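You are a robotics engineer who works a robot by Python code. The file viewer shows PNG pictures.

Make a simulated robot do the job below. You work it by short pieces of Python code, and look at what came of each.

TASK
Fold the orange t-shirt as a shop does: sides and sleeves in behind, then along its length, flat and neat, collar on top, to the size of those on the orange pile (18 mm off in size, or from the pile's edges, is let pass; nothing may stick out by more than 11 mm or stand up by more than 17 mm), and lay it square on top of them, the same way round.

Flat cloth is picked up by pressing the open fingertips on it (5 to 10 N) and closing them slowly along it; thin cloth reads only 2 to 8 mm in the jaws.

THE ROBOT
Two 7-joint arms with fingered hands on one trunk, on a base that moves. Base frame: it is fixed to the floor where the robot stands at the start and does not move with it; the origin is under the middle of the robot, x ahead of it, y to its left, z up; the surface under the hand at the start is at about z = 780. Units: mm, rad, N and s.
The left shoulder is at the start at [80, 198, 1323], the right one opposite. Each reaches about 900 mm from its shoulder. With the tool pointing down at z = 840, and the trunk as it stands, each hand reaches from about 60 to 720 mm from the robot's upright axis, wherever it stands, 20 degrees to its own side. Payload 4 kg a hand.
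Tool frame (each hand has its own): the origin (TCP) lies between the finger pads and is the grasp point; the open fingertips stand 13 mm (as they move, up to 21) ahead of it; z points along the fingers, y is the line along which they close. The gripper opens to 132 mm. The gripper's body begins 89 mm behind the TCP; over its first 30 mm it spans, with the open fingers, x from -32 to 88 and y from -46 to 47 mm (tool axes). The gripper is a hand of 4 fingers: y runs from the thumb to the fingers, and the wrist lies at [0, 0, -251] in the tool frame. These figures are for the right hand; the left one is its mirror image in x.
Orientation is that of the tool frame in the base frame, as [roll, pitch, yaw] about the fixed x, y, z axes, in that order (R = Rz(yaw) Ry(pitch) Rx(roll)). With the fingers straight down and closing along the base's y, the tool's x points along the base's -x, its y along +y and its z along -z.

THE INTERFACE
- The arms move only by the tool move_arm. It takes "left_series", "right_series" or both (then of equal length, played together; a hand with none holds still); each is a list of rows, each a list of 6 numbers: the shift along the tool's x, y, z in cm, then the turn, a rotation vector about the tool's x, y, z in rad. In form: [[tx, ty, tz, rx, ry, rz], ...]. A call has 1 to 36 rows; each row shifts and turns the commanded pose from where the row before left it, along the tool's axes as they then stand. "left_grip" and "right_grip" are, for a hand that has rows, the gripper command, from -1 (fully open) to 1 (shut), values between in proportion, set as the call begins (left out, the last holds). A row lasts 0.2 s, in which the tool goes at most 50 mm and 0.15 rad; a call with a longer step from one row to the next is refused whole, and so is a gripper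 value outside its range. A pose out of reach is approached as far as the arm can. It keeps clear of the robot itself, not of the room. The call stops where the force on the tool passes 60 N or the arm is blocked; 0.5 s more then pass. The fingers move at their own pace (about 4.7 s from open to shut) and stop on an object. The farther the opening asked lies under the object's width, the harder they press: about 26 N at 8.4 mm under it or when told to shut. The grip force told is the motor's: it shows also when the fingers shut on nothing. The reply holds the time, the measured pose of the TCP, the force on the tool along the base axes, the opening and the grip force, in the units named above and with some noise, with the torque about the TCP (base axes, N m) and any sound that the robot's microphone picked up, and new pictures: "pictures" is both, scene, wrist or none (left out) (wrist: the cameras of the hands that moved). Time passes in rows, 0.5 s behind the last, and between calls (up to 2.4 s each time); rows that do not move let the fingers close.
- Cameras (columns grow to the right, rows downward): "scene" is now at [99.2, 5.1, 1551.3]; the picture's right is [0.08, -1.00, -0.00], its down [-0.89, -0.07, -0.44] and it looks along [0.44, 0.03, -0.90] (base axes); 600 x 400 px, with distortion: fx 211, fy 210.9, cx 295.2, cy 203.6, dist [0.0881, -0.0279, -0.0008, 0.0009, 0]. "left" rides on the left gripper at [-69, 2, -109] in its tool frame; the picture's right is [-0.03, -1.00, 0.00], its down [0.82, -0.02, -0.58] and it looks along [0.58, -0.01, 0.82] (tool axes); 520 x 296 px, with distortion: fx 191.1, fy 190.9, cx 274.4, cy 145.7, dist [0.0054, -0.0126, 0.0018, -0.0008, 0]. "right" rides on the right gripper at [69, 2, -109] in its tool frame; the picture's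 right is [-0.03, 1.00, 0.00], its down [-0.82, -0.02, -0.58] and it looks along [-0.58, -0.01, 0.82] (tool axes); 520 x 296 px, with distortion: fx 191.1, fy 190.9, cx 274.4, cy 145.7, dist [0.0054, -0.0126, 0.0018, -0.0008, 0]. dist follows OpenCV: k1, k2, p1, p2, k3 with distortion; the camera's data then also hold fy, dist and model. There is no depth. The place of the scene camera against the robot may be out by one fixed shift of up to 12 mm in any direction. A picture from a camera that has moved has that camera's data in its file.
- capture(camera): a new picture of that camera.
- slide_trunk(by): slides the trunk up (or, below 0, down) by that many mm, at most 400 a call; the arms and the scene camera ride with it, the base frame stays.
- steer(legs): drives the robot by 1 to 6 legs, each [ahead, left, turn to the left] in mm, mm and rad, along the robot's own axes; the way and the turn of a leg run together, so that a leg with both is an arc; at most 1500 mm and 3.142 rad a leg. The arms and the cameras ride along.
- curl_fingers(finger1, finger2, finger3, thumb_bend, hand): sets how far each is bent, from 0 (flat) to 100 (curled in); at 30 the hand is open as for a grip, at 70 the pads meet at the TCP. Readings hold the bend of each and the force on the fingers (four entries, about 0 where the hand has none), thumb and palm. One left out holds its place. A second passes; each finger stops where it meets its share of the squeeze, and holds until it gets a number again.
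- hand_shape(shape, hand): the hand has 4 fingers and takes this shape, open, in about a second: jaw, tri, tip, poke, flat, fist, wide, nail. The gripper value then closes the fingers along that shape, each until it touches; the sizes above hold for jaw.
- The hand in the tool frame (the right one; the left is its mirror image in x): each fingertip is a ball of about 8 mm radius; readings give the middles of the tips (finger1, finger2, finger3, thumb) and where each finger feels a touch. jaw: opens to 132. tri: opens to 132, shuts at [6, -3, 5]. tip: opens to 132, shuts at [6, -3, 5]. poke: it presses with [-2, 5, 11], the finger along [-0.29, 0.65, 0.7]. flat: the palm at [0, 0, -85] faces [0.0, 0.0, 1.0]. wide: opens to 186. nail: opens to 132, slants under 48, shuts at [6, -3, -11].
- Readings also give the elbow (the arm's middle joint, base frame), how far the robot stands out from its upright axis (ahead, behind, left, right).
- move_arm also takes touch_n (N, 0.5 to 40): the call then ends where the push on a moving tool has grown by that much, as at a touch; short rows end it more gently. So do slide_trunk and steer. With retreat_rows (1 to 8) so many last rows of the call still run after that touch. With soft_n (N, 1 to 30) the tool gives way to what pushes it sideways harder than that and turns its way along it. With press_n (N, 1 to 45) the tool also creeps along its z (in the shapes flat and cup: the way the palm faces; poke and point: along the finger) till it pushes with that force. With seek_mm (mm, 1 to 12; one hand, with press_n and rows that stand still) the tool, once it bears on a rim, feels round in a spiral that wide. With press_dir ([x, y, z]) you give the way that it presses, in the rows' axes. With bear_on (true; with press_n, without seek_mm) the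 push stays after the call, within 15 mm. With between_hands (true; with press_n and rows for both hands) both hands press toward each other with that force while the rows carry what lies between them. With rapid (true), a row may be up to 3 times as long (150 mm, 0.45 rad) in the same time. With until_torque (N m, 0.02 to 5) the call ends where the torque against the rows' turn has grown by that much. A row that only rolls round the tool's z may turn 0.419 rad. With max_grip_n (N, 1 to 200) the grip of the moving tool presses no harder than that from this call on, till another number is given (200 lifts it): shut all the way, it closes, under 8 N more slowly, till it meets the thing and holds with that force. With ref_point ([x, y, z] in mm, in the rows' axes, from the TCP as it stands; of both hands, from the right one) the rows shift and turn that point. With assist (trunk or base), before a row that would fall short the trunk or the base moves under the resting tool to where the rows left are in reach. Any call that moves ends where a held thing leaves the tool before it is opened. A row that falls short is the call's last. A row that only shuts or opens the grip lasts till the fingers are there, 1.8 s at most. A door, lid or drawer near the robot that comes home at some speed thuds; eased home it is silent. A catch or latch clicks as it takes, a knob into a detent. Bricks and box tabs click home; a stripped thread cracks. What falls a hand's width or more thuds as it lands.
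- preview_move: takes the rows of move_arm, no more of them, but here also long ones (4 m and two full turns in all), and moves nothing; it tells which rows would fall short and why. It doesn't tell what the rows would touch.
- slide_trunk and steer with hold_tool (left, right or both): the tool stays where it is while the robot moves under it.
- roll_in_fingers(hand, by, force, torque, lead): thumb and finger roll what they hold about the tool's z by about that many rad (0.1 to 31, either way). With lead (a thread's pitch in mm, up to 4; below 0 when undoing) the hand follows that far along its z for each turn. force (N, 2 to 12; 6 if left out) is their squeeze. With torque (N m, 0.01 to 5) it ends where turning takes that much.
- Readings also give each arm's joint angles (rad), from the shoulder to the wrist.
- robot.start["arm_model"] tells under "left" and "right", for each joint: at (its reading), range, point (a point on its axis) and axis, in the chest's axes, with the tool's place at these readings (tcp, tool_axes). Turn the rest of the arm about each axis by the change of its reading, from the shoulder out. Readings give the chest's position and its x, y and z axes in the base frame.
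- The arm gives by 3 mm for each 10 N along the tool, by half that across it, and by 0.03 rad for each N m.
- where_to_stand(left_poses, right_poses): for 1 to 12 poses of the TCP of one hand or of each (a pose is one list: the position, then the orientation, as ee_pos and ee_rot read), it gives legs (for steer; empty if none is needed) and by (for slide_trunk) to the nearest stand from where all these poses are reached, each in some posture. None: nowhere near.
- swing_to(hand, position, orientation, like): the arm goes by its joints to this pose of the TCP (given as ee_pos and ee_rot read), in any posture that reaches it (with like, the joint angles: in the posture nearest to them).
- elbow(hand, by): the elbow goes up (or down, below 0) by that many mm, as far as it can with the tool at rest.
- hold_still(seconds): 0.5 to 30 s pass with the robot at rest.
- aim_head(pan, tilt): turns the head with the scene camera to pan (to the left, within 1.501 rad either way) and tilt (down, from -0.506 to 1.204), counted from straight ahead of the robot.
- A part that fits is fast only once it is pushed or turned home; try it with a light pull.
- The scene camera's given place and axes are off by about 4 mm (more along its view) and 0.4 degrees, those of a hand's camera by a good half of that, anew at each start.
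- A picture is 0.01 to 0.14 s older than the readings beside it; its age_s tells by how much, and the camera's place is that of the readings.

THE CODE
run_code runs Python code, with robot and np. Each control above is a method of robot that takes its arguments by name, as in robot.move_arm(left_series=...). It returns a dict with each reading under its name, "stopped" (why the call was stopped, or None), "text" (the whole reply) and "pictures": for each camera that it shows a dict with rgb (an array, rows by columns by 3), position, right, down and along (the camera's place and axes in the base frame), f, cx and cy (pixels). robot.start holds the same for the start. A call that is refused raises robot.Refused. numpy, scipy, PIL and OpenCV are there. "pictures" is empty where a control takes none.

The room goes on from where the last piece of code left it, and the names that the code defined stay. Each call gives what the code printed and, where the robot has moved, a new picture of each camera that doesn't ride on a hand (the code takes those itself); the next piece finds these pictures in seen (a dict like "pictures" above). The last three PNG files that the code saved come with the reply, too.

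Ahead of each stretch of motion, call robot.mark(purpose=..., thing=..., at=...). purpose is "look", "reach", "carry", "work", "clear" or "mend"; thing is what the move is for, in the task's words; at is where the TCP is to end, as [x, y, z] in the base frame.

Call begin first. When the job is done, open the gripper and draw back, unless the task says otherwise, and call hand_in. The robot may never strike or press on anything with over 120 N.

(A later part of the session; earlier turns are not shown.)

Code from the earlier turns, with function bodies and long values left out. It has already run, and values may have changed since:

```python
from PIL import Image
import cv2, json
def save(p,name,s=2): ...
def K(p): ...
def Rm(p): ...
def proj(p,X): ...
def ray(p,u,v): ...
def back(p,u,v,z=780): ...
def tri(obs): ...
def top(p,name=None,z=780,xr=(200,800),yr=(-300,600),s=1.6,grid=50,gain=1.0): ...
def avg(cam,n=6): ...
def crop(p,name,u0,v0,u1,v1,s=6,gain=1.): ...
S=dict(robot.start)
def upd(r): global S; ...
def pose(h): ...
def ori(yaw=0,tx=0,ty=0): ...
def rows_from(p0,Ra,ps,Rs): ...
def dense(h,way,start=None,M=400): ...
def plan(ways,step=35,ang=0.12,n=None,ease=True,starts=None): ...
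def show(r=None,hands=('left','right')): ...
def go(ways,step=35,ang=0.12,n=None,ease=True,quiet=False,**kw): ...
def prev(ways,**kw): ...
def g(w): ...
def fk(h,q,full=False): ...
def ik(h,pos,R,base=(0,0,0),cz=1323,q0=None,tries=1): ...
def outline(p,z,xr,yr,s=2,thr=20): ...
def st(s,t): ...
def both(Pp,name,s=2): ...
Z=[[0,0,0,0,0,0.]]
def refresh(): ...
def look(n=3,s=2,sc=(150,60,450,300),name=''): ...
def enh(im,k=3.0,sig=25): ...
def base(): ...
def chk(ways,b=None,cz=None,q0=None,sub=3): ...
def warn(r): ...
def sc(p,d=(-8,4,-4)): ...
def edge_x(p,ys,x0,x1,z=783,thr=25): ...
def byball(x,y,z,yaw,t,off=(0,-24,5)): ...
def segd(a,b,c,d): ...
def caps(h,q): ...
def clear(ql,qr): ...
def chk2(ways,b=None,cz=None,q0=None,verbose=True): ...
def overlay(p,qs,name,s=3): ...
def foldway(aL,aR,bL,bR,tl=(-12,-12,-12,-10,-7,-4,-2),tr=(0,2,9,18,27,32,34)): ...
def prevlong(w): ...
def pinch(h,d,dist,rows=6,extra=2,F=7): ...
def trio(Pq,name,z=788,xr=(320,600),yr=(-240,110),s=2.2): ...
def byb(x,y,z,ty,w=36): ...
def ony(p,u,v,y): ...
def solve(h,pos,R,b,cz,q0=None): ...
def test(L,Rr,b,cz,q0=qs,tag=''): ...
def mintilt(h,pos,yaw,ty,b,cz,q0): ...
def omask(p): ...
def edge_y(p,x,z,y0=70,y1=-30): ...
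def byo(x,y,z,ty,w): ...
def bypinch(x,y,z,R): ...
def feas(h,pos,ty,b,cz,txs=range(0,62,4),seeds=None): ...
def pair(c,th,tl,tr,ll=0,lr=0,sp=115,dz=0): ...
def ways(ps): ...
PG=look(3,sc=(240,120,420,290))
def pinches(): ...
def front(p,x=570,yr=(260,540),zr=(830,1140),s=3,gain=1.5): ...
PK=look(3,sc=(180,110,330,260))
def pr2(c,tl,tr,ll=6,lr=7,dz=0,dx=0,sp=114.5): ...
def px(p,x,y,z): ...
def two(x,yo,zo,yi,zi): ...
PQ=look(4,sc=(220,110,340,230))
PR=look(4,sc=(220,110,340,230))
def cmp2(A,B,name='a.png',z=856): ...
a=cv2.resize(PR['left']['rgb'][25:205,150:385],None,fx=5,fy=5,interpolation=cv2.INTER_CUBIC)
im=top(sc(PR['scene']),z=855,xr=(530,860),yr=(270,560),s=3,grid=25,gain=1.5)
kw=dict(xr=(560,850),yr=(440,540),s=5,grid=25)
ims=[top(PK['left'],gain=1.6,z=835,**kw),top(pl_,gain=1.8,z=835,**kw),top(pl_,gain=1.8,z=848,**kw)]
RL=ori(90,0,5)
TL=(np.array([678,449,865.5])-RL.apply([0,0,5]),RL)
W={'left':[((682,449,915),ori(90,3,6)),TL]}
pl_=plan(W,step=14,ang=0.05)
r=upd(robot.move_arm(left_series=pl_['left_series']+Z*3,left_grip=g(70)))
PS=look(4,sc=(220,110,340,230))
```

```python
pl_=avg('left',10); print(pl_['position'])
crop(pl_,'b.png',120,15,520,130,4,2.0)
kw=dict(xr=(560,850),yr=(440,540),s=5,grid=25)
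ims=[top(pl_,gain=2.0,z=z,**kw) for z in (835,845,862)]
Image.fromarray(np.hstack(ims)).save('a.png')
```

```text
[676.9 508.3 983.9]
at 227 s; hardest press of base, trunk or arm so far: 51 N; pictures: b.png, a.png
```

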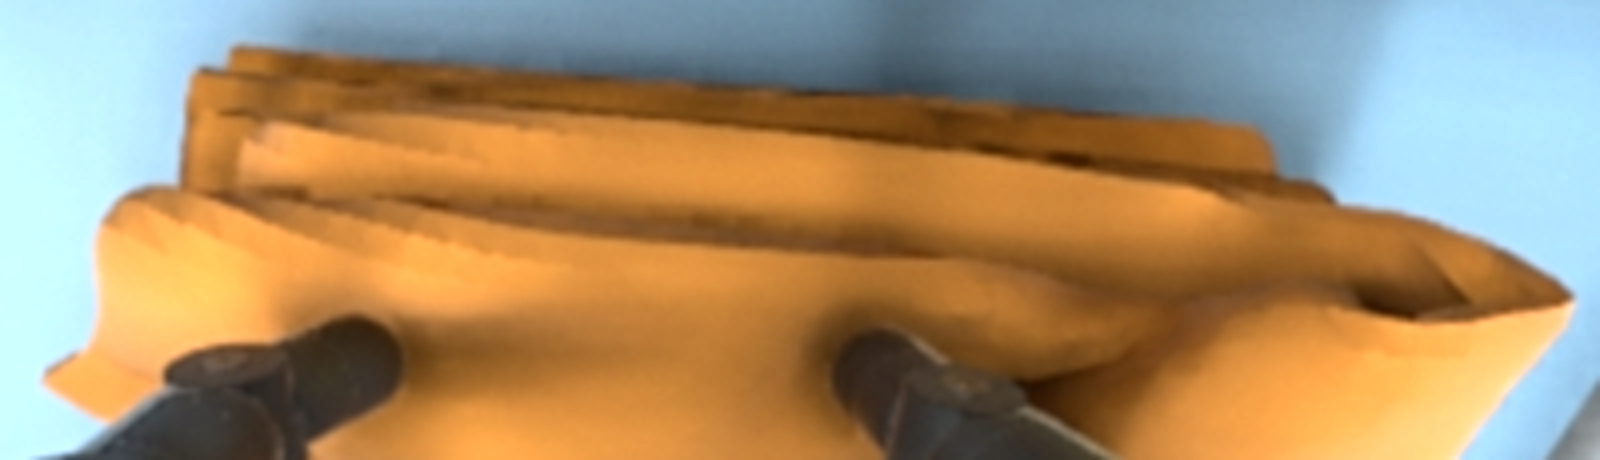

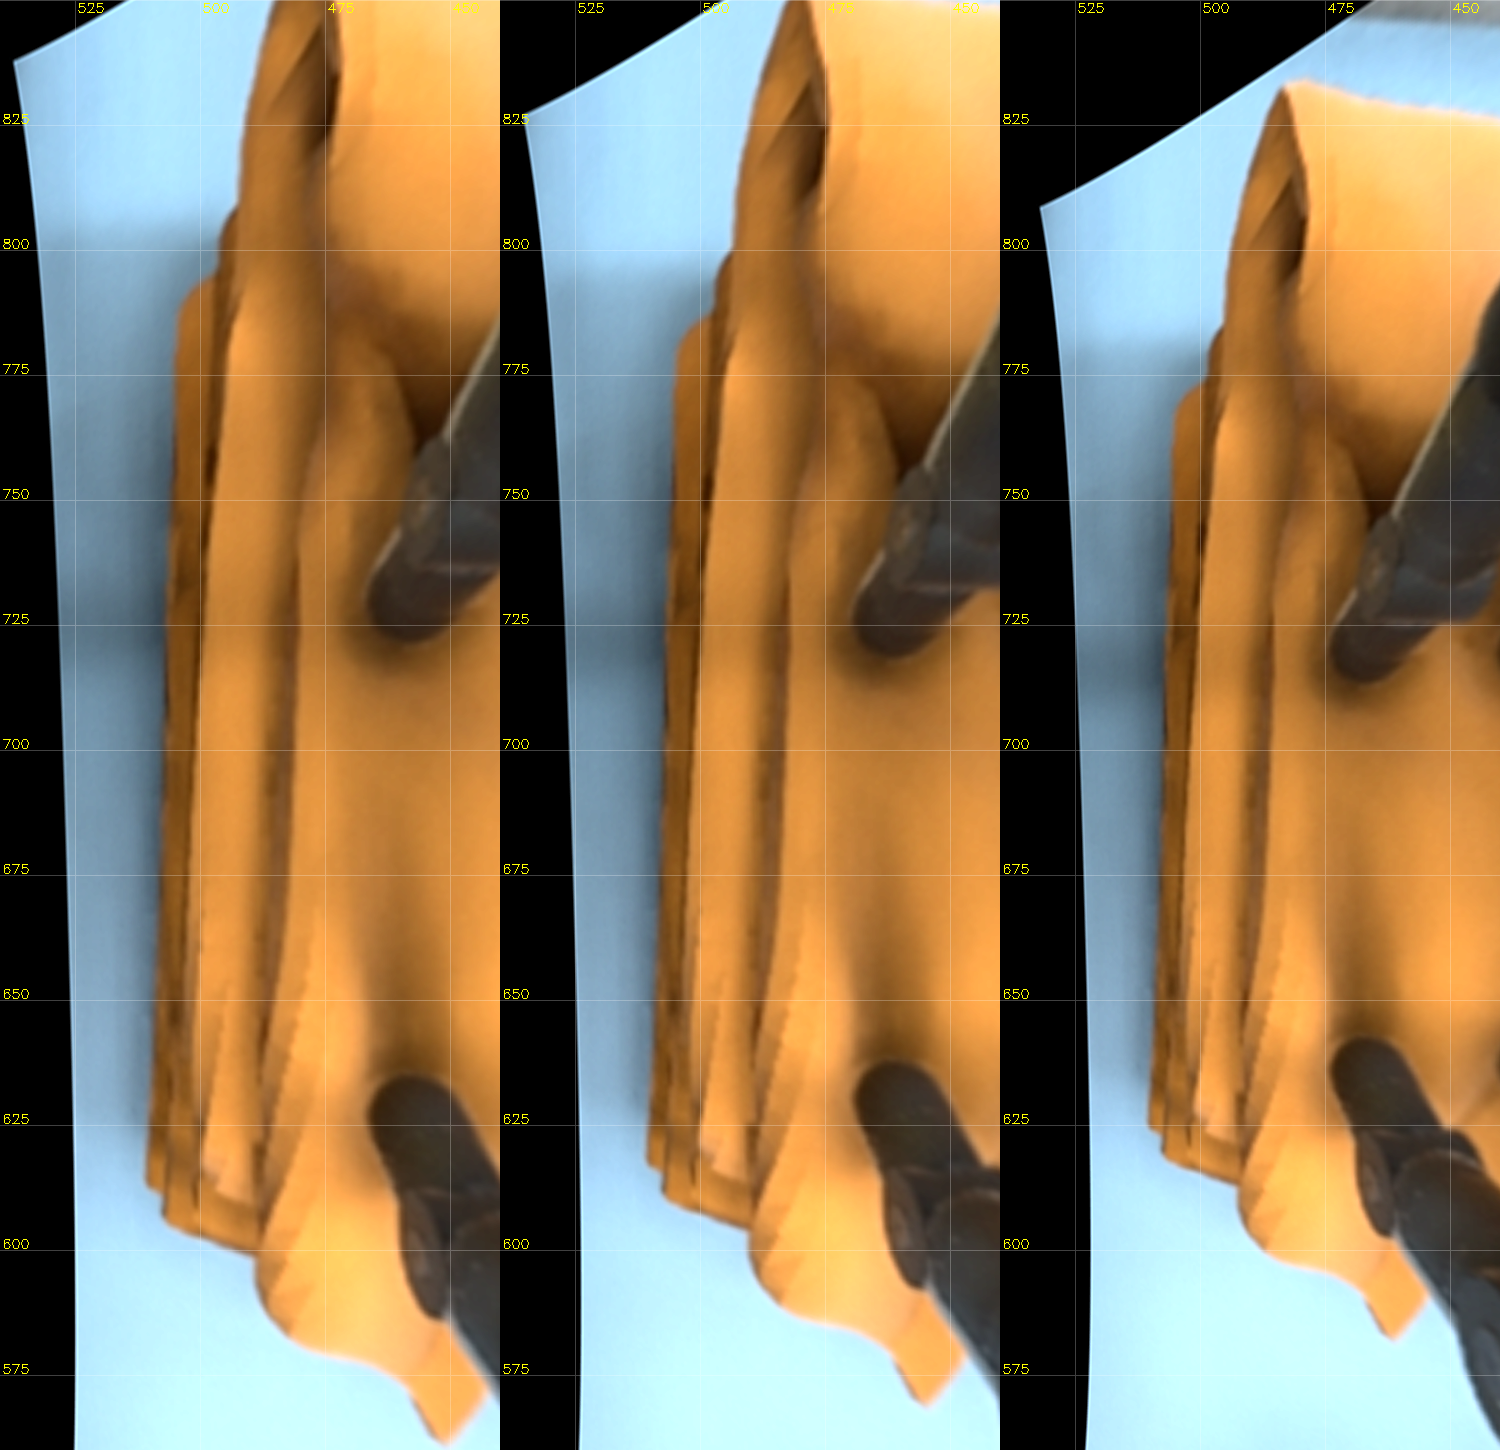

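```python
pl,Rl=pose('left'); pr,Rr=pose('right')
W={'left':[(pl+[0,13,-1],Rl)],'right':[(pr+[0,9,0.5],Rr)]}
robot.mark(purpose='work',thing='square the top half of the orange t-shirt over its hem',at=list((pl+[0,13,-1]).round()))
r=go(W,n=5,ease=False); warn(r)
PT=look(4,sc=(220,110,340,230))
for h in ('left','right'):
    p_,R_=pose(h); print([(p_+R_.apply(t)).round(1) for t in S[h+'_fingertips']])
cmp2(PS,PT)
```

```text
left [678.6 462.4 869.2] z [-0.    0.08 -1.  ] y [-1. -0.  0.] F [-0.1, -0.2, 0.5] w 69.5 gf 0.1 ff [0.1, 0.0, 0.0, 0.1, 0.1, 0.1] q [-0.09  0.57  0.53  0.66  2.32  2.14 -1.07] elb [386.0, 343.0, 1102.0]
right [621.8 320.2 858.9] z [ 0.    0.29 -0.96] y [-0.    0.96  0.29] F [-0.6, 0.7, 0.9] w 17.5 gf 0.3 ff [0.1, 0.0, 0.3, 0.0, 0.0, 0.0] q [-0.42  0.27  0.4   1.31  2.58  2.17  1.7 ] elb [419.0, 29.0, 1016.0]
t 228.7 chest [150.9, 50.3, 1288.1] base [148.0, 48.8, 0.401]
[array([635.8, 481. , 866.4]), array([635.7, 444.6, 861.3]), array([721.2, 445.4, 863.6]), array([721.9, 481.2, 865.5])]
[array([604.3, 337.6, 859.2]), array([639.4, 336.1, 859.3]), array([639.7, 307.1, 849.8]), array([603.8, 307.4, 849.8])]
at 229 s; hardest press of base, trunk or arm so far: 51 N; pictures: scene, h.png, c.png, a.png
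```

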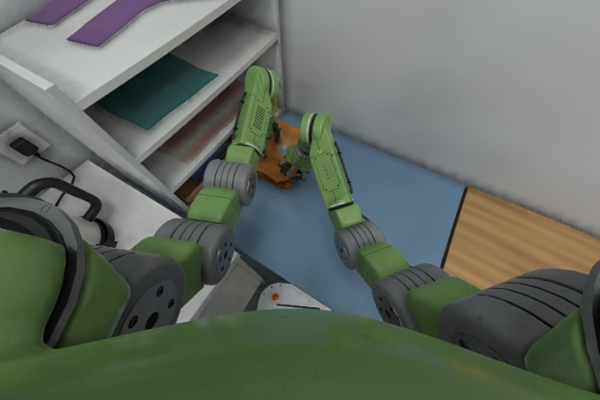

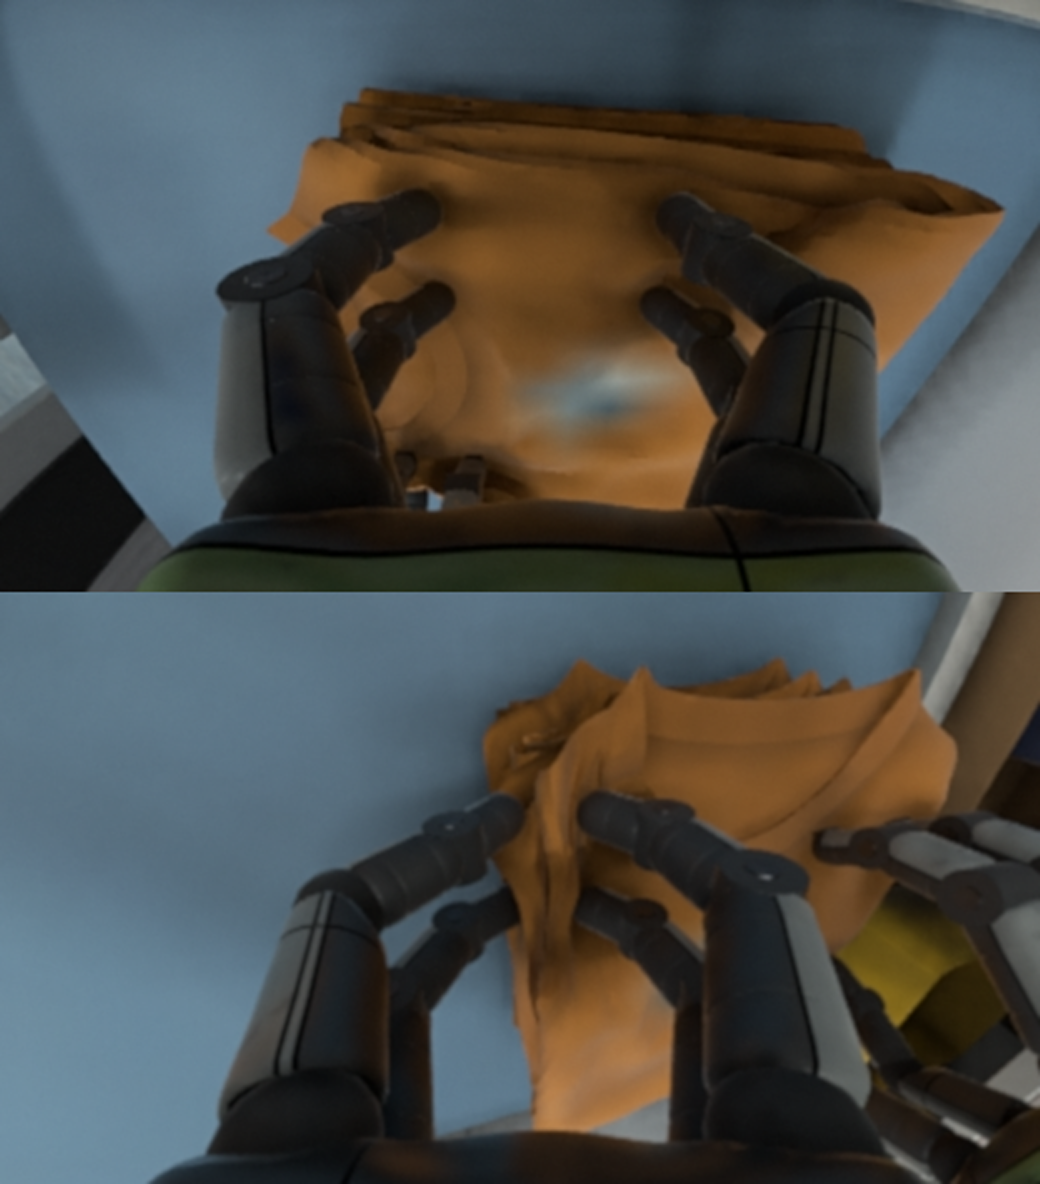

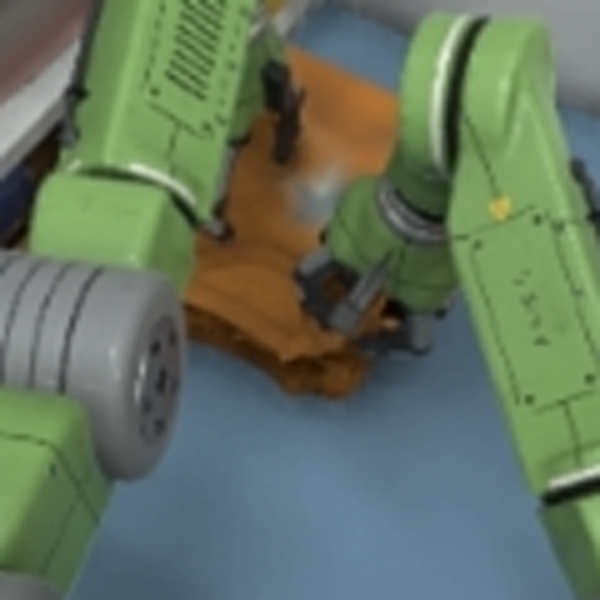

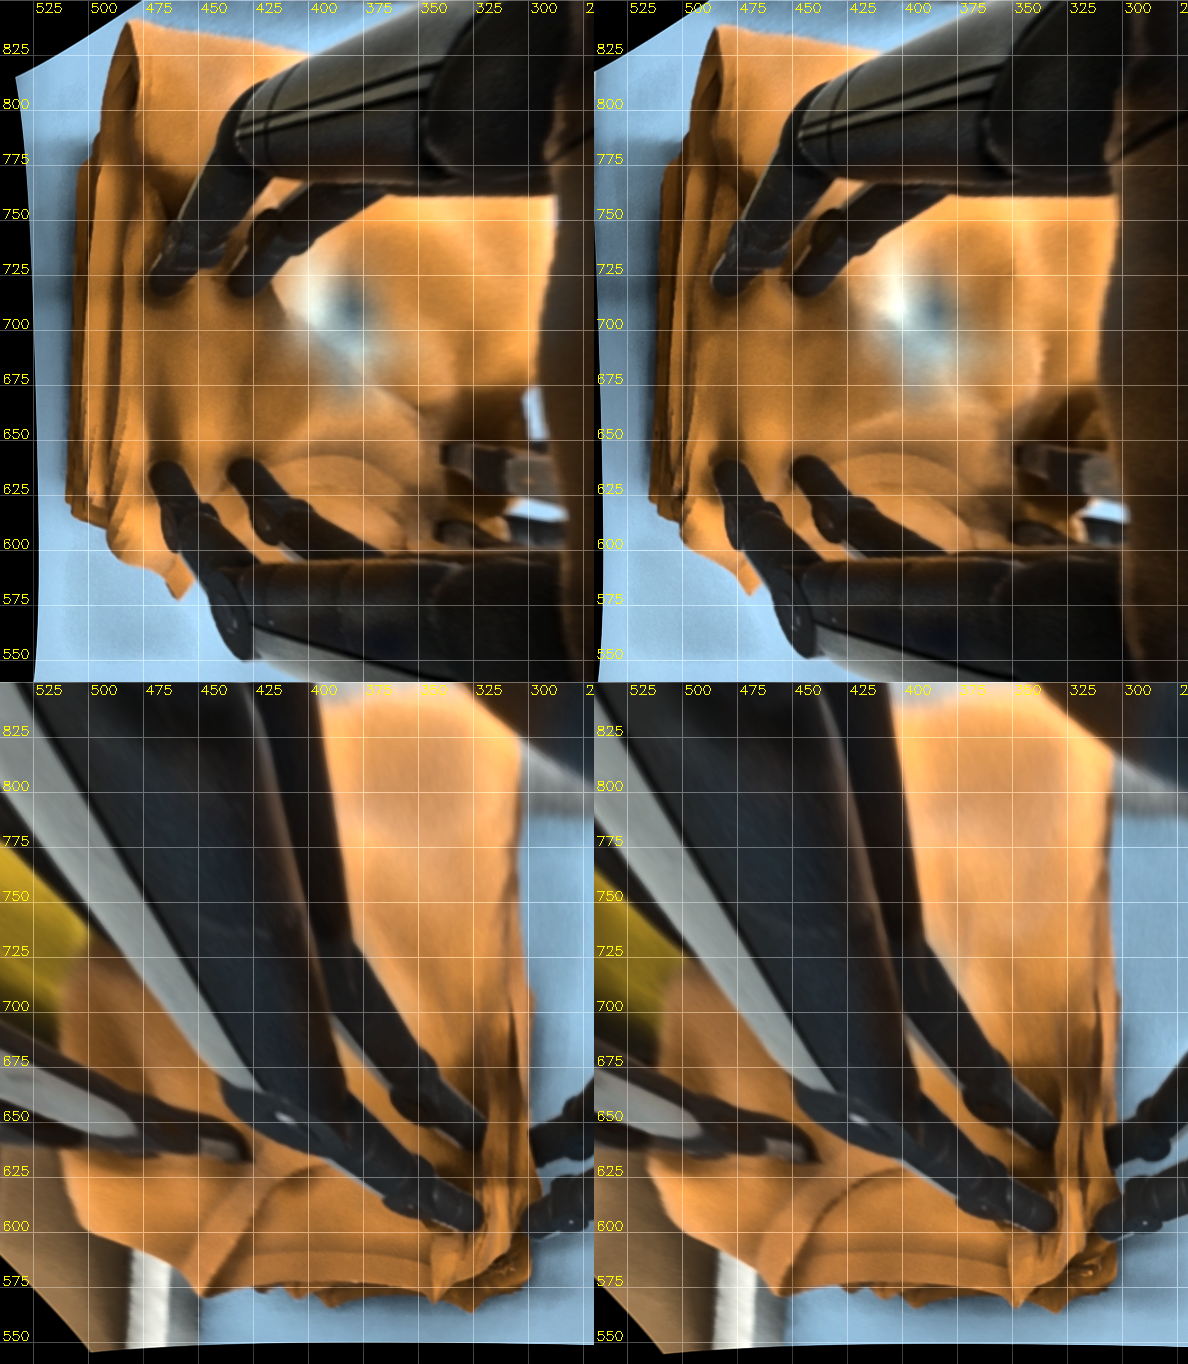

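```python
pl,Rl=pose('left'); pr,Rr=pose('right')
W={'left':[(pl+[0,0,22],Rl),((735,455,945),ori(90,8,7))],'right':[(pr+[0,-1,22],Rr),((628,322,935),ori(0,0,10))]}
q=chk2(W); r=prev(W,step=14,ang=0.06); assert 'every row is in reach' in r['text']
robot.mark(purpose='clear',thing='orange t-shirt on the pile',at=[628,322,935])
r=go(W,step=14,ang=0.06,right_grip=g(36)); warn(r)
PU=look(4,sc=(220,110,340,230))
kw=dict(xr=(540,850),yr=(270,540),s=2.6,grid=25,z=858)
Image.fromarray(enh(np.hstack([top(PU['left'],gain=1.5,**kw),top(PU['right'],gain=1.4,**kw)]),2)).save('a.png')
```

```text
0 {'left': np.float64(0.0), 'right': np.float64(0.0)} (60, 'fb', 'wr') [-0.08  0.55  0.59  0.65  2.28  2.21 -1.12] [-0.42  0.27  0.44  1.31  2.54  2.25  1.66] uaL [ 167.  191. -143.] uaR [ 120. -179. -162.]
1 {'left': np.float64(0.0), 'right': np.float64(0.0)} (16, 'fb', 'wr') [-0.12  0.68  0.54  0.66  2.33  2.12 -1.03] [-0.46  0.35  0.63  1.1   2.26  2.53  1.48] uaL [ 183.  185. -131.] uaR [ 130. -172. -158.]
10 rows
every row is in reach
left fingertips at the last pose, as now bent (base frame): [[693.0, 473.0, 936.0], [693.0, 438.0, 931.0], [778.0, 437.0, 943.0], [778.0, 472.0, 948.0]]
right fingertips at the last pose, as now bent (base frame): [[610.0, 341.0, 933.0], [646.0, 338.0, 933.0], [646.0, 309.0, 927.0], [610.0, 310.0, 927.0]]
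left [735.3 454.7 944.4] z [ 0.13  0.12 -0.98] y [-0.99  0.   -0.13] F [0.2, 1.1, 0.4] w 69.5 gf 0.1 ff [0.1, 0.0, 0.0, 0.1, 0.1, 0.0] q [-0.13  0.69  0.53  0.66  2.32  2.13 -1.03] elb [410.0, 338.0, 1136.0]
right [628.3 322.3 935.1] z [-0.    0.18 -0.98] y [0.   0.98 0.18] F [-1.3, 0.2, -1.2] w 35.3 gf 0.1 ff [0.1, 0.0, 0.1, 0.1, 0.1, 0.0] q [-0.45  0.36  0.6   1.14  2.24  2.56  1.45] elb [441.0, 63.0, 1063.0]
t 231.3 chest [151.6, 50.9, 1288.0] base [148.0, 48.8, 0.401]
at 231 s; hardest press of base, trunk or arm so far: 51 N; pictures: scene, h.png, c.png, a.png
```

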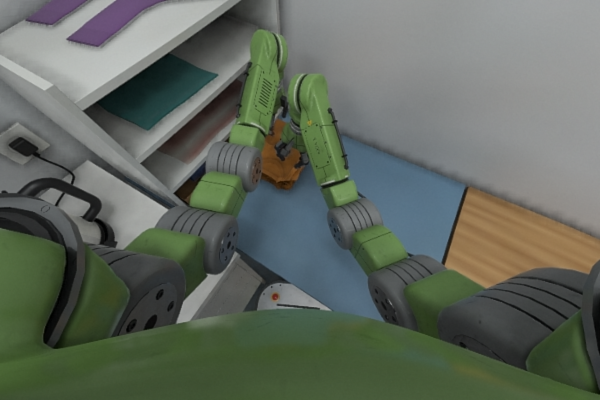

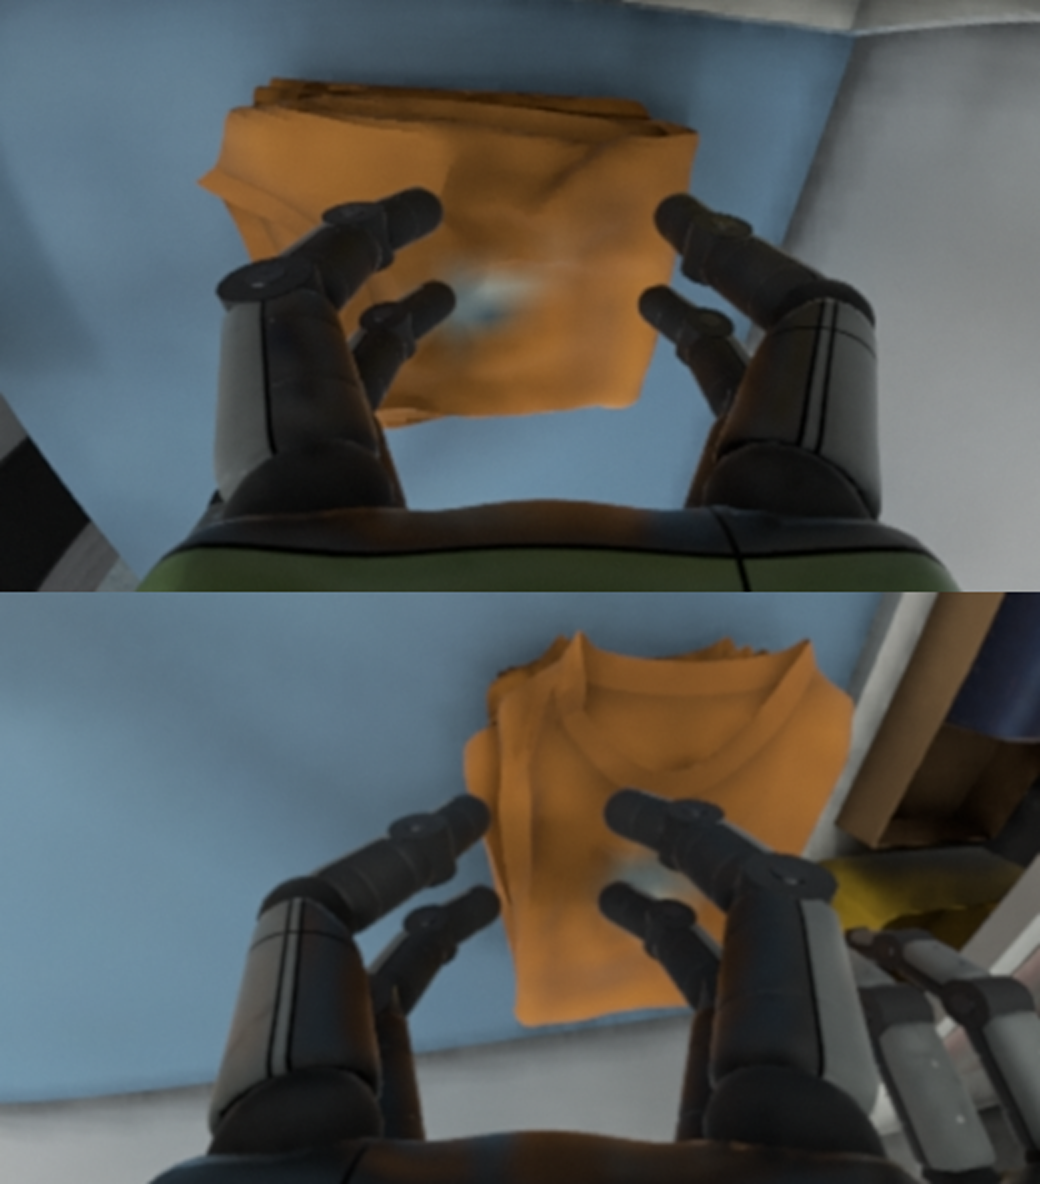

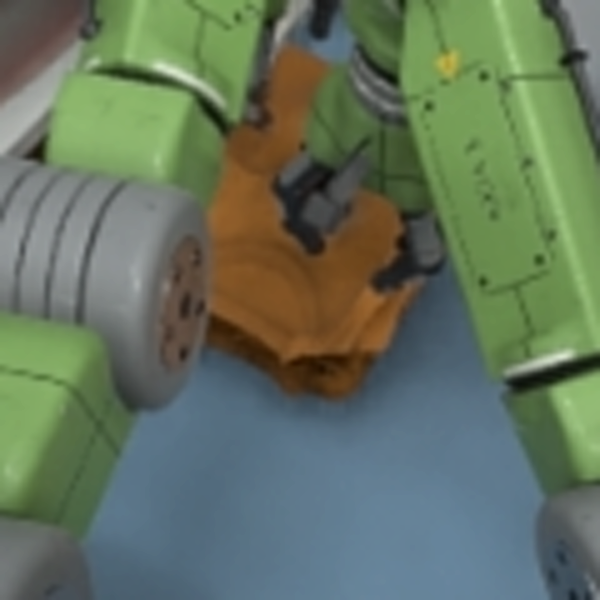

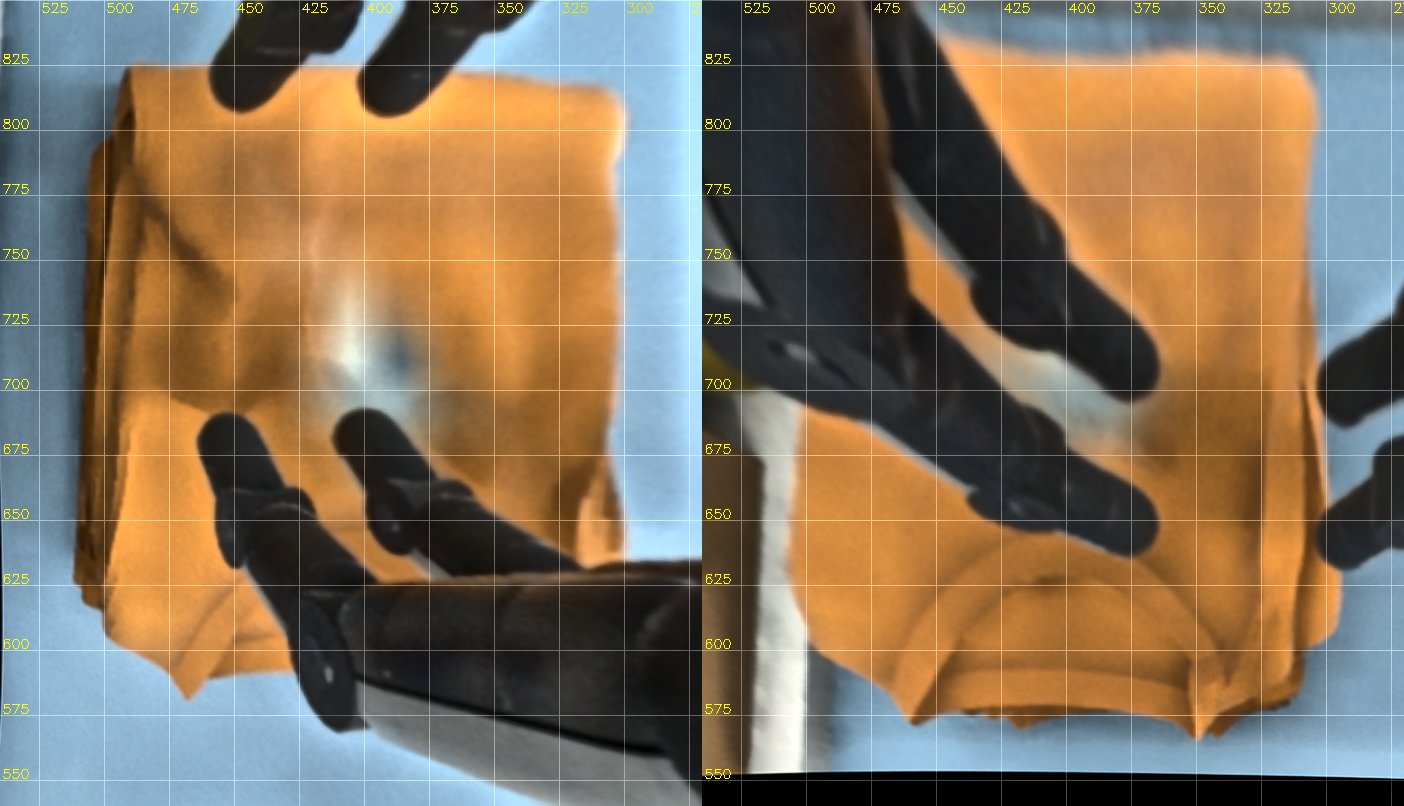

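```python
crop(PQ['right'],'a.png',235,20,450,110,7,2.0)
pr_=avg('right',10); crop(pr_,'b.png',220,10,330,220,7,1.7)
crop(PG['right'],'c.png',400,180,520,280,10,1.8)
```

```text
at 231 s; hardest press of base, trunk or arm so far: 51 N; pictures: a.png, b.png, c.png
```

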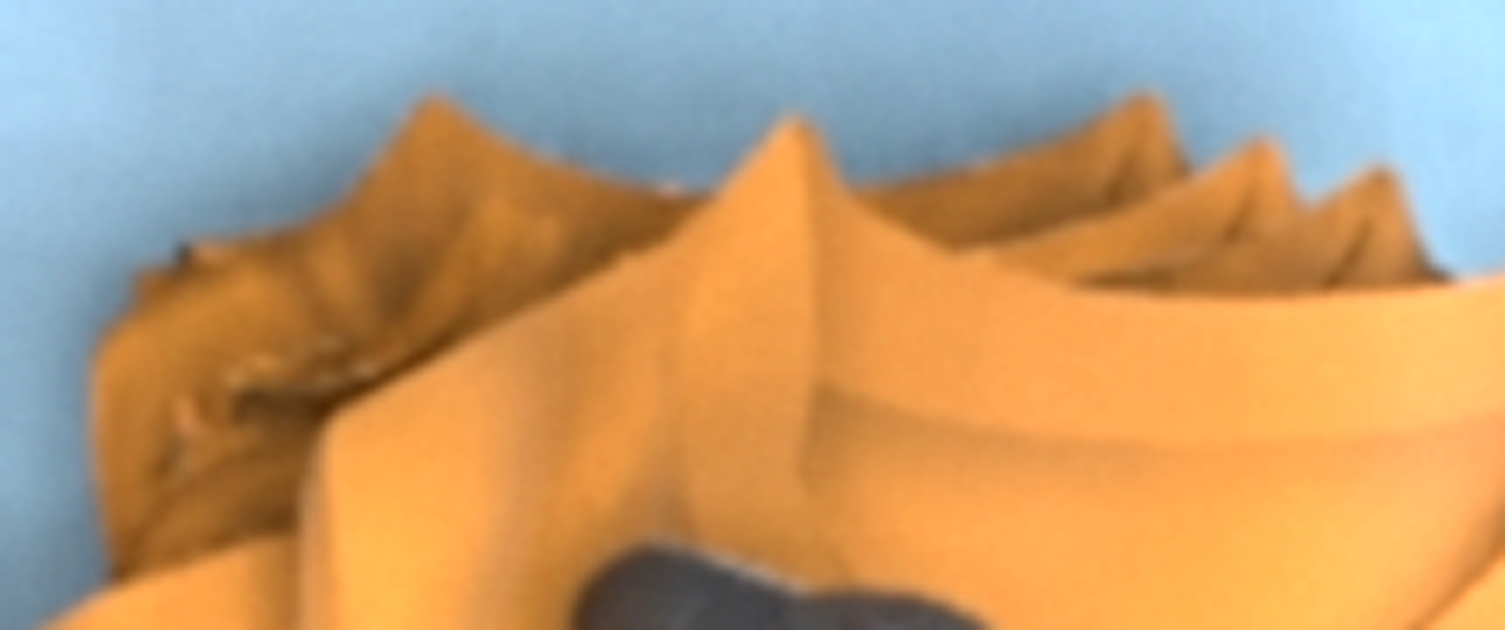

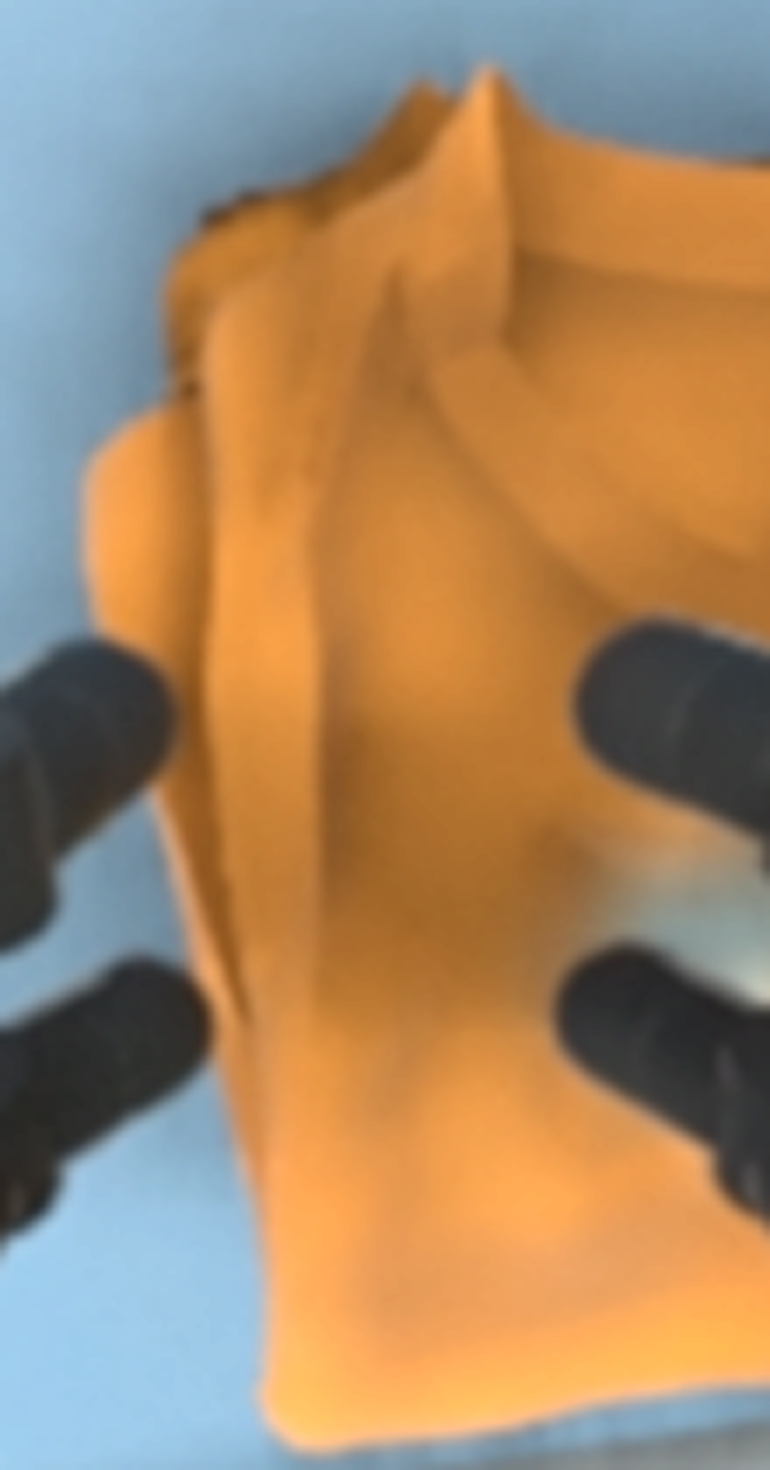

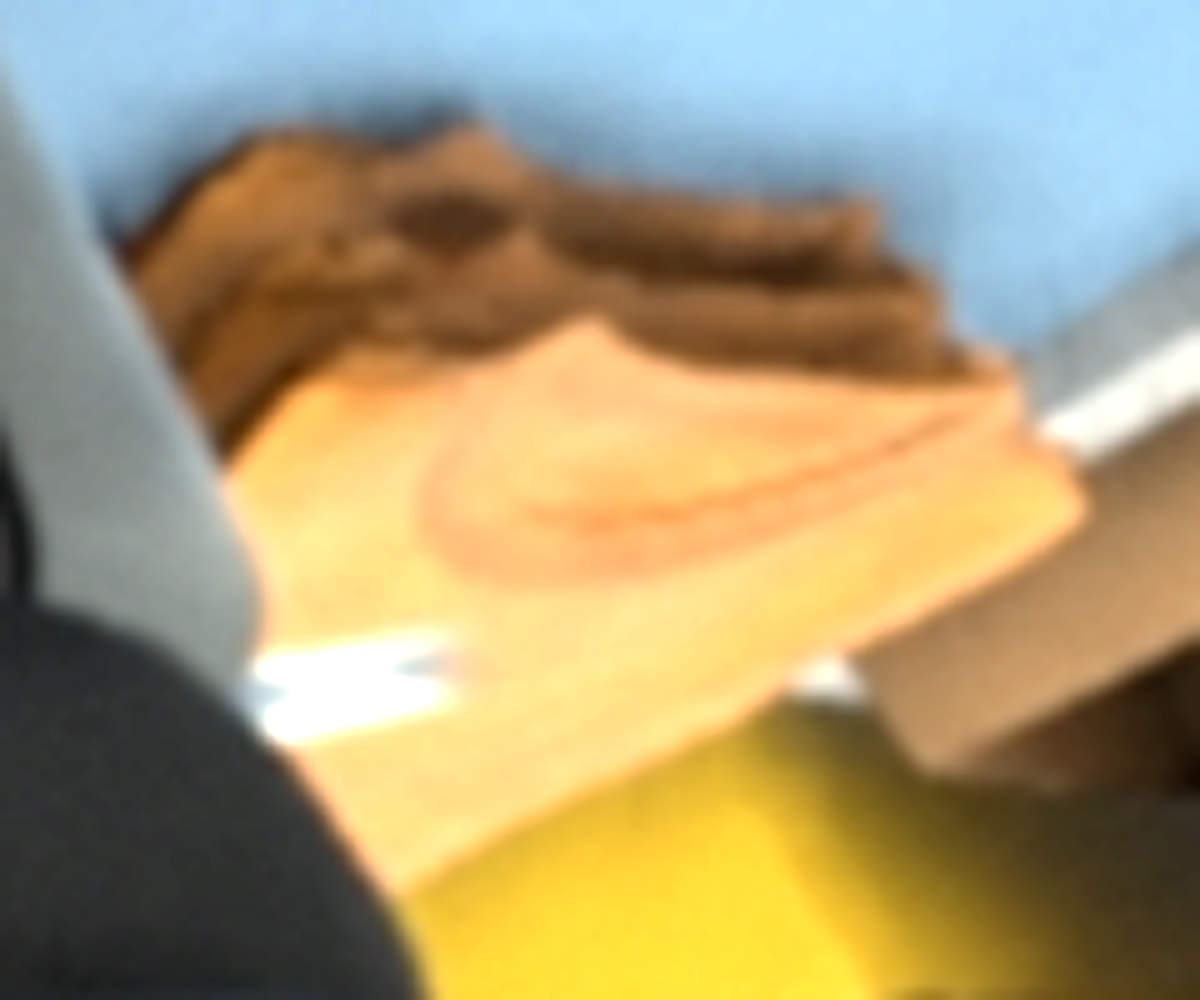

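```python
for tx in (0,2,4):
    R_=ori(90,tx,4); T=(np.array([724,454,857])-R_.apply([0,0,5]),R_)
    print(tx,prevlong({'left':[T,(T[0]+[0,8,0],R_)]}))
    q=chk2({'left':[T,(T[0]+[0,8,0],R_)],'right':[pose('right')]*2})
```

```text
0 every row is in reach
0 {'left': np.float64(0.0), 'right': np.float64(0.0)} (12, 'fb', 'wr') [-0.11  0.88  0.23  0.49  2.45  1.93 -0.92] [-0.46  0.36  0.58  1.14  2.24  2.55  1.46] uaL [ 208.  183. -107.] uaR [ 133. -171. -157.]
1 {'left': np.float64(0.0), 'right': np.float64(0.0)} (18, 'fb', 'wr') [-0.1   0.9   0.21  0.47  2.46  1.91 -0.92] [-0.46  0.36  0.58  1.14  2.24  2.55  1.46] uaL [ 210.  185. -104.] uaR [ 133. -171. -157.]
2 every row is in reach
0 {'left': np.float64(0.0), 'right': np.float64(0.0)} (13, 'fb', 'wr') [-0.11  0.8   0.3   0.54  2.46  1.93 -0.93] [-0.46  0.36  0.58  1.14  2.24  2.55  1.46] uaL [ 199.  185. -117.] uaR [ 133. -171. -157.]
1 {'left': np.float64(0.0), 'right': np.float64(0.0)} (19, 'fb', 'wr') [-0.09  0.82  0.28  0.53  2.47  1.92 -0.93] [-0.46  0.36  0.58  1.14  2.24  2.55  1.46] uaL [ 201.  186. -114.] uaR [ 133. -171. -157.]
4 every row is in reach
0 {'left': np.float64(0.0), 'right': np.float64(0.0)} (15, 'fb', 'wr') [-0.1   0.73  0.35  0.59  2.47  1.93 -0.93] [-0.46  0.36  0.58  1.14  2.24  2.55  1.46] uaL [ 191.  186. -124.] uaR [ 133. -171. -157.]
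1 {'left': np.float64(0.0), 'right': np.float64(0.0)} (21, 'fb', 'wr') [-0.09  0.75  0.33  0.58  2.48  1.92 -0.94] [-0.46  0.36  0.58  1.14  2.24  2.55  1.46] uaL [ 193.  187. -122.] uaR [ 133. -171. -157.]
at 231 s; hardest press of base, trunk or arm so far: 51 N; pictures: scene
```

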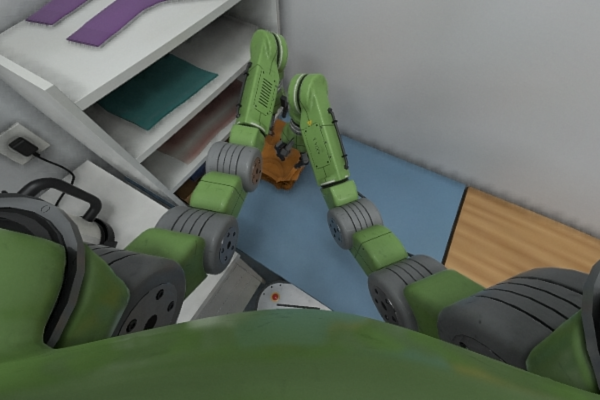

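```python
R_=ori(90,0,3); T=(np.array([722,457,864])-R_.apply([0,0,5]),R_)
W={'left':[((726,456,915),ori(90,3,5)),T],'right':[((632,312,922),ori(0,0,14)),((636,308,905),ori(0,0,16))]}
q=chk2(W); r=prev(W,n=12); assert 'every row is in reach' in r['text']
robot.mark(purpose='work',thing='press the orange t-shirt flat and square it on the pile',at=list(T[0].round()))
r=go(W,n=12,left_grip=-1); warn(r)
r=upd(robot.move_arm(left_series=Z*7,press_n=8)); show(r,('left',)); warn(r); print(S['left_mean force'])
PV=look(4,sc=(220,110,340,230))
p_,R_=pose('left'); print([(p_+R_.apply(t)).round(1) for t in S['left_fingertips']])
```

```text
0 {'left': np.float64(0.0), 'right': np.float64(0.0)} (43, 'fb', 'wr') [-0.11  0.76  0.44  0.58  2.35  2.1  -1.02] [-0.42  0.3   0.55  1.24  2.36  2.46  1.51] uaL [ 194.  185. -122.] uaR [ 125. -177. -160.]
1 {'left': np.float64(0.0), 'right': np.float64(0.0)} (57, 'fb', 'wr') [-0.1   0.87  0.26  0.49  2.45  1.96 -0.95] [-0.39  0.28  0.5   1.28  2.46  2.36  1.56] uaL [ 207.  185. -108.] uaR [ 122. -180. -161.]
12 rows
every row is in reach
left fingertips at the last pose, as now bent (base frame): [[679.0, 475.0, 865.0], [679.0, 439.0, 862.0], [765.0, 439.0, 864.0], [765.0, 475.0, 865.0]]
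right fingertips at the last pose, as now bent (base frame): [[618.0, 335.0, 907.0], [654.0, 335.0, 906.0], [654.0, 285.0, 892.0], [618.0, 285.0, 892.0]]
left [723.2 457.  869.3] z [ 0.01  0.05 -1.  ] y [-1.    0.01 -0.01] F [0.7, 1.0, 0.4] w 131.9 gf 0.0 ff [0.0, 0.2, 0.0, 0.1, 0.1, 0.0] q [-0.1   0.87  0.26  0.5   2.46  1.95 -0.95] elb [425.0, 350.0, 1141.0]
right [636.5 308.4 905.2] z [-0.    0.28 -0.96] y [0.   0.96 0.28] F [-0.5, 1.8, -0.5] w 35.3 gf 0.1 ff [0.0, 0.1, 0.1, 0.1, 0.1, 0.1] q [-0.38  0.28  0.5   1.29  2.45  2.38  1.55] elb [434.0, 35.0, 1033.0]
t 234.1 chest [151.5, 50.7, 1288.1] base [148.0, 48.8, 0.401]
left [723.3 457.2 862.9] z [ 0.01  0.05 -1.  ] y [-1.    0.01 -0.01] F [-1.0, 0.8, 7.4] w 130.3 gf 0.1 ff [0.0, 0.0, 0.1, 0.0, 0.1, 0.0] q [-0.1   0.9   0.22  0.48  2.48  1.92 -0.93] elb [427.0, 351.0, 1142.0]
t 236.0 chest [150.4, 50.0, 1288.1] base [148.0, 48.8, 0.401]
[-0.03, 0.87, 4.95]
[array([650. , 475.8, 858.2]), array([648. , 440.2, 856.5]), array([797. , 439. , 857.6]), array([797.7, 476.1, 859.2])]
at 236 s; hardest press of base, trunk or arm so far: 51 N; pictures: scene, h.png, c.png
```

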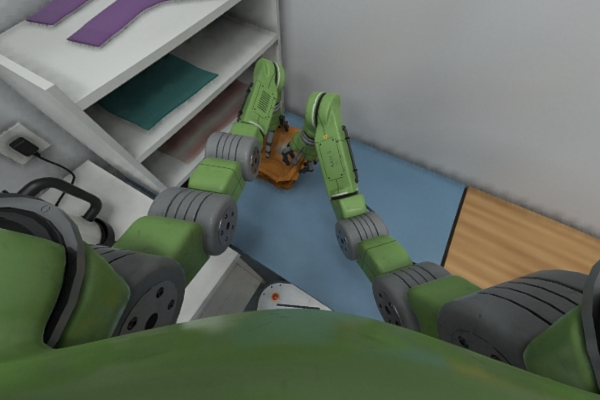

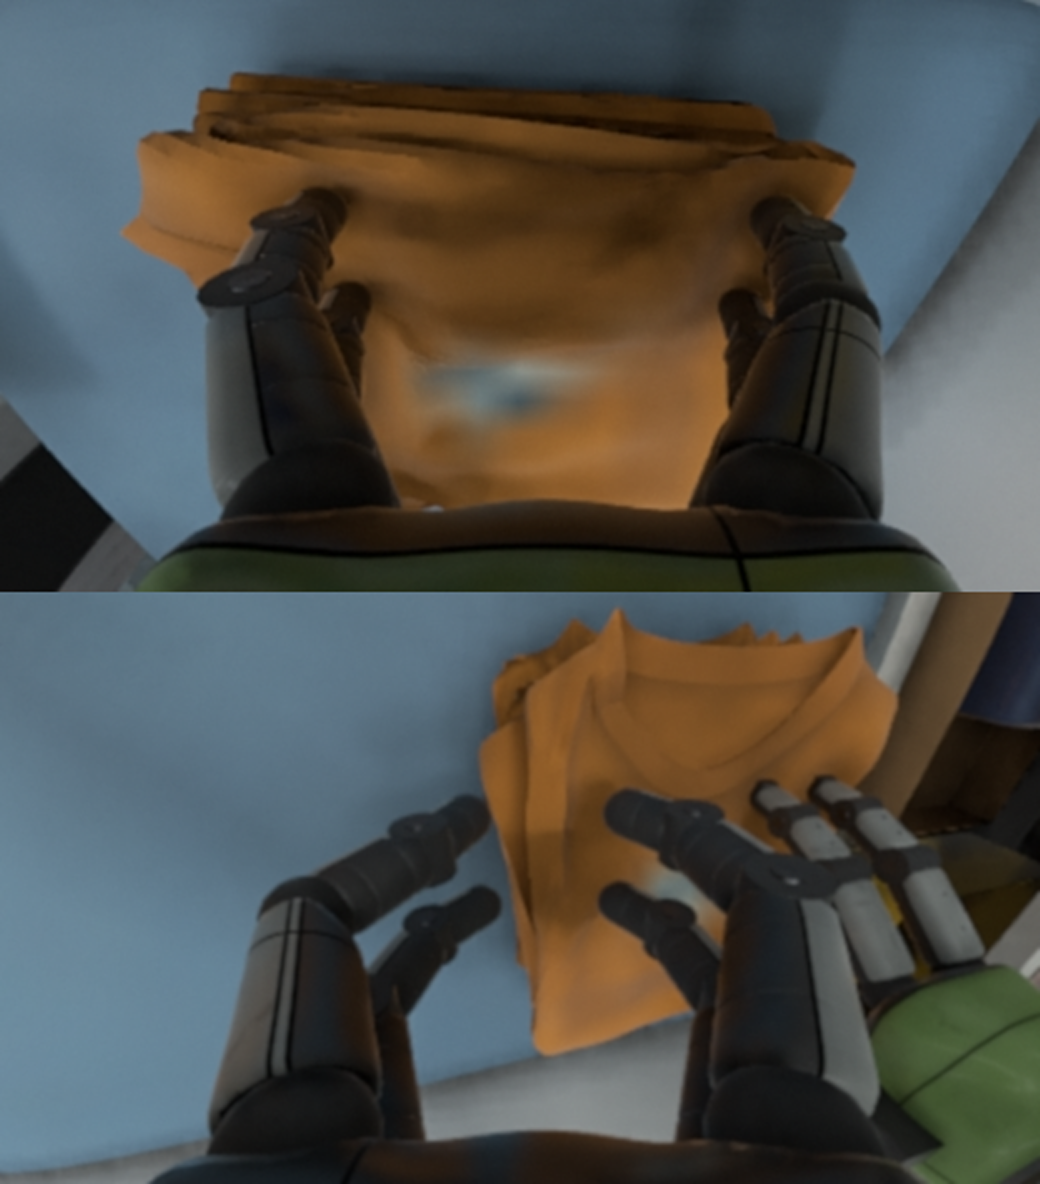

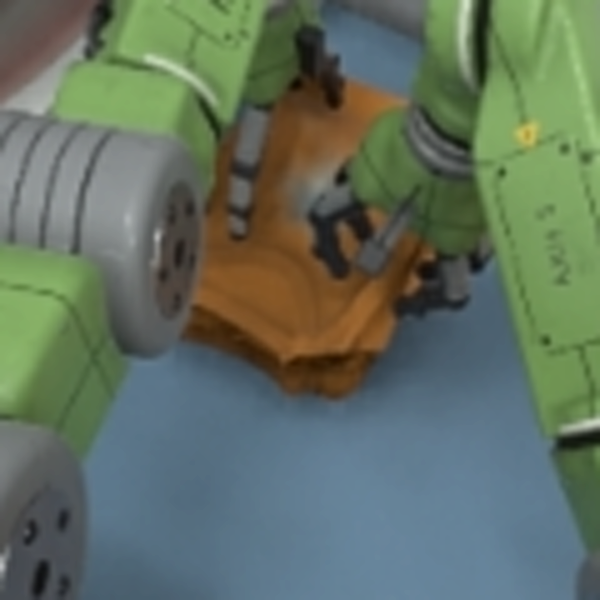

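```python
p_,R_=pose('left'); v=R_.inv().apply([0,8/4,0])/10
robot.mark(purpose='work',thing='square the orange t-shirt on the pile',at=list((p_+[0,8,0]).round()))
r=upd(robot.move_arm(left_series=[[float(v[0]),float(v[1]),float(v[2]),0,0,0]]*4+Z*2,press_n=8)); show(r,('left',)); warn(r)
PW=look(4,sc=(220,110,340,230))
cmp2(PV,PW,z=853)
```

```text
left [723.2 463.  863.3] z [ 0.01  0.05 -1.  ] y [-1.    0.   -0.01] F [-0.9, -3.1, 7.9] w 131.9 gf 0.2 ff [0.0, 0.0, 0.0, 0.0, 0.0, 0.1] q [-0.09  0.92  0.2   0.47  2.48  1.9  -0.93] elb [429.0, 355.0, 1146.0]
t 237.7 chest [150.6, 49.3, 1288.1] base [148.0, 48.8, 0.401]
at 238 s; hardest press of base, trunk or arm so far: 51 N; pictures: scene, h.png, c.png, a.png
```

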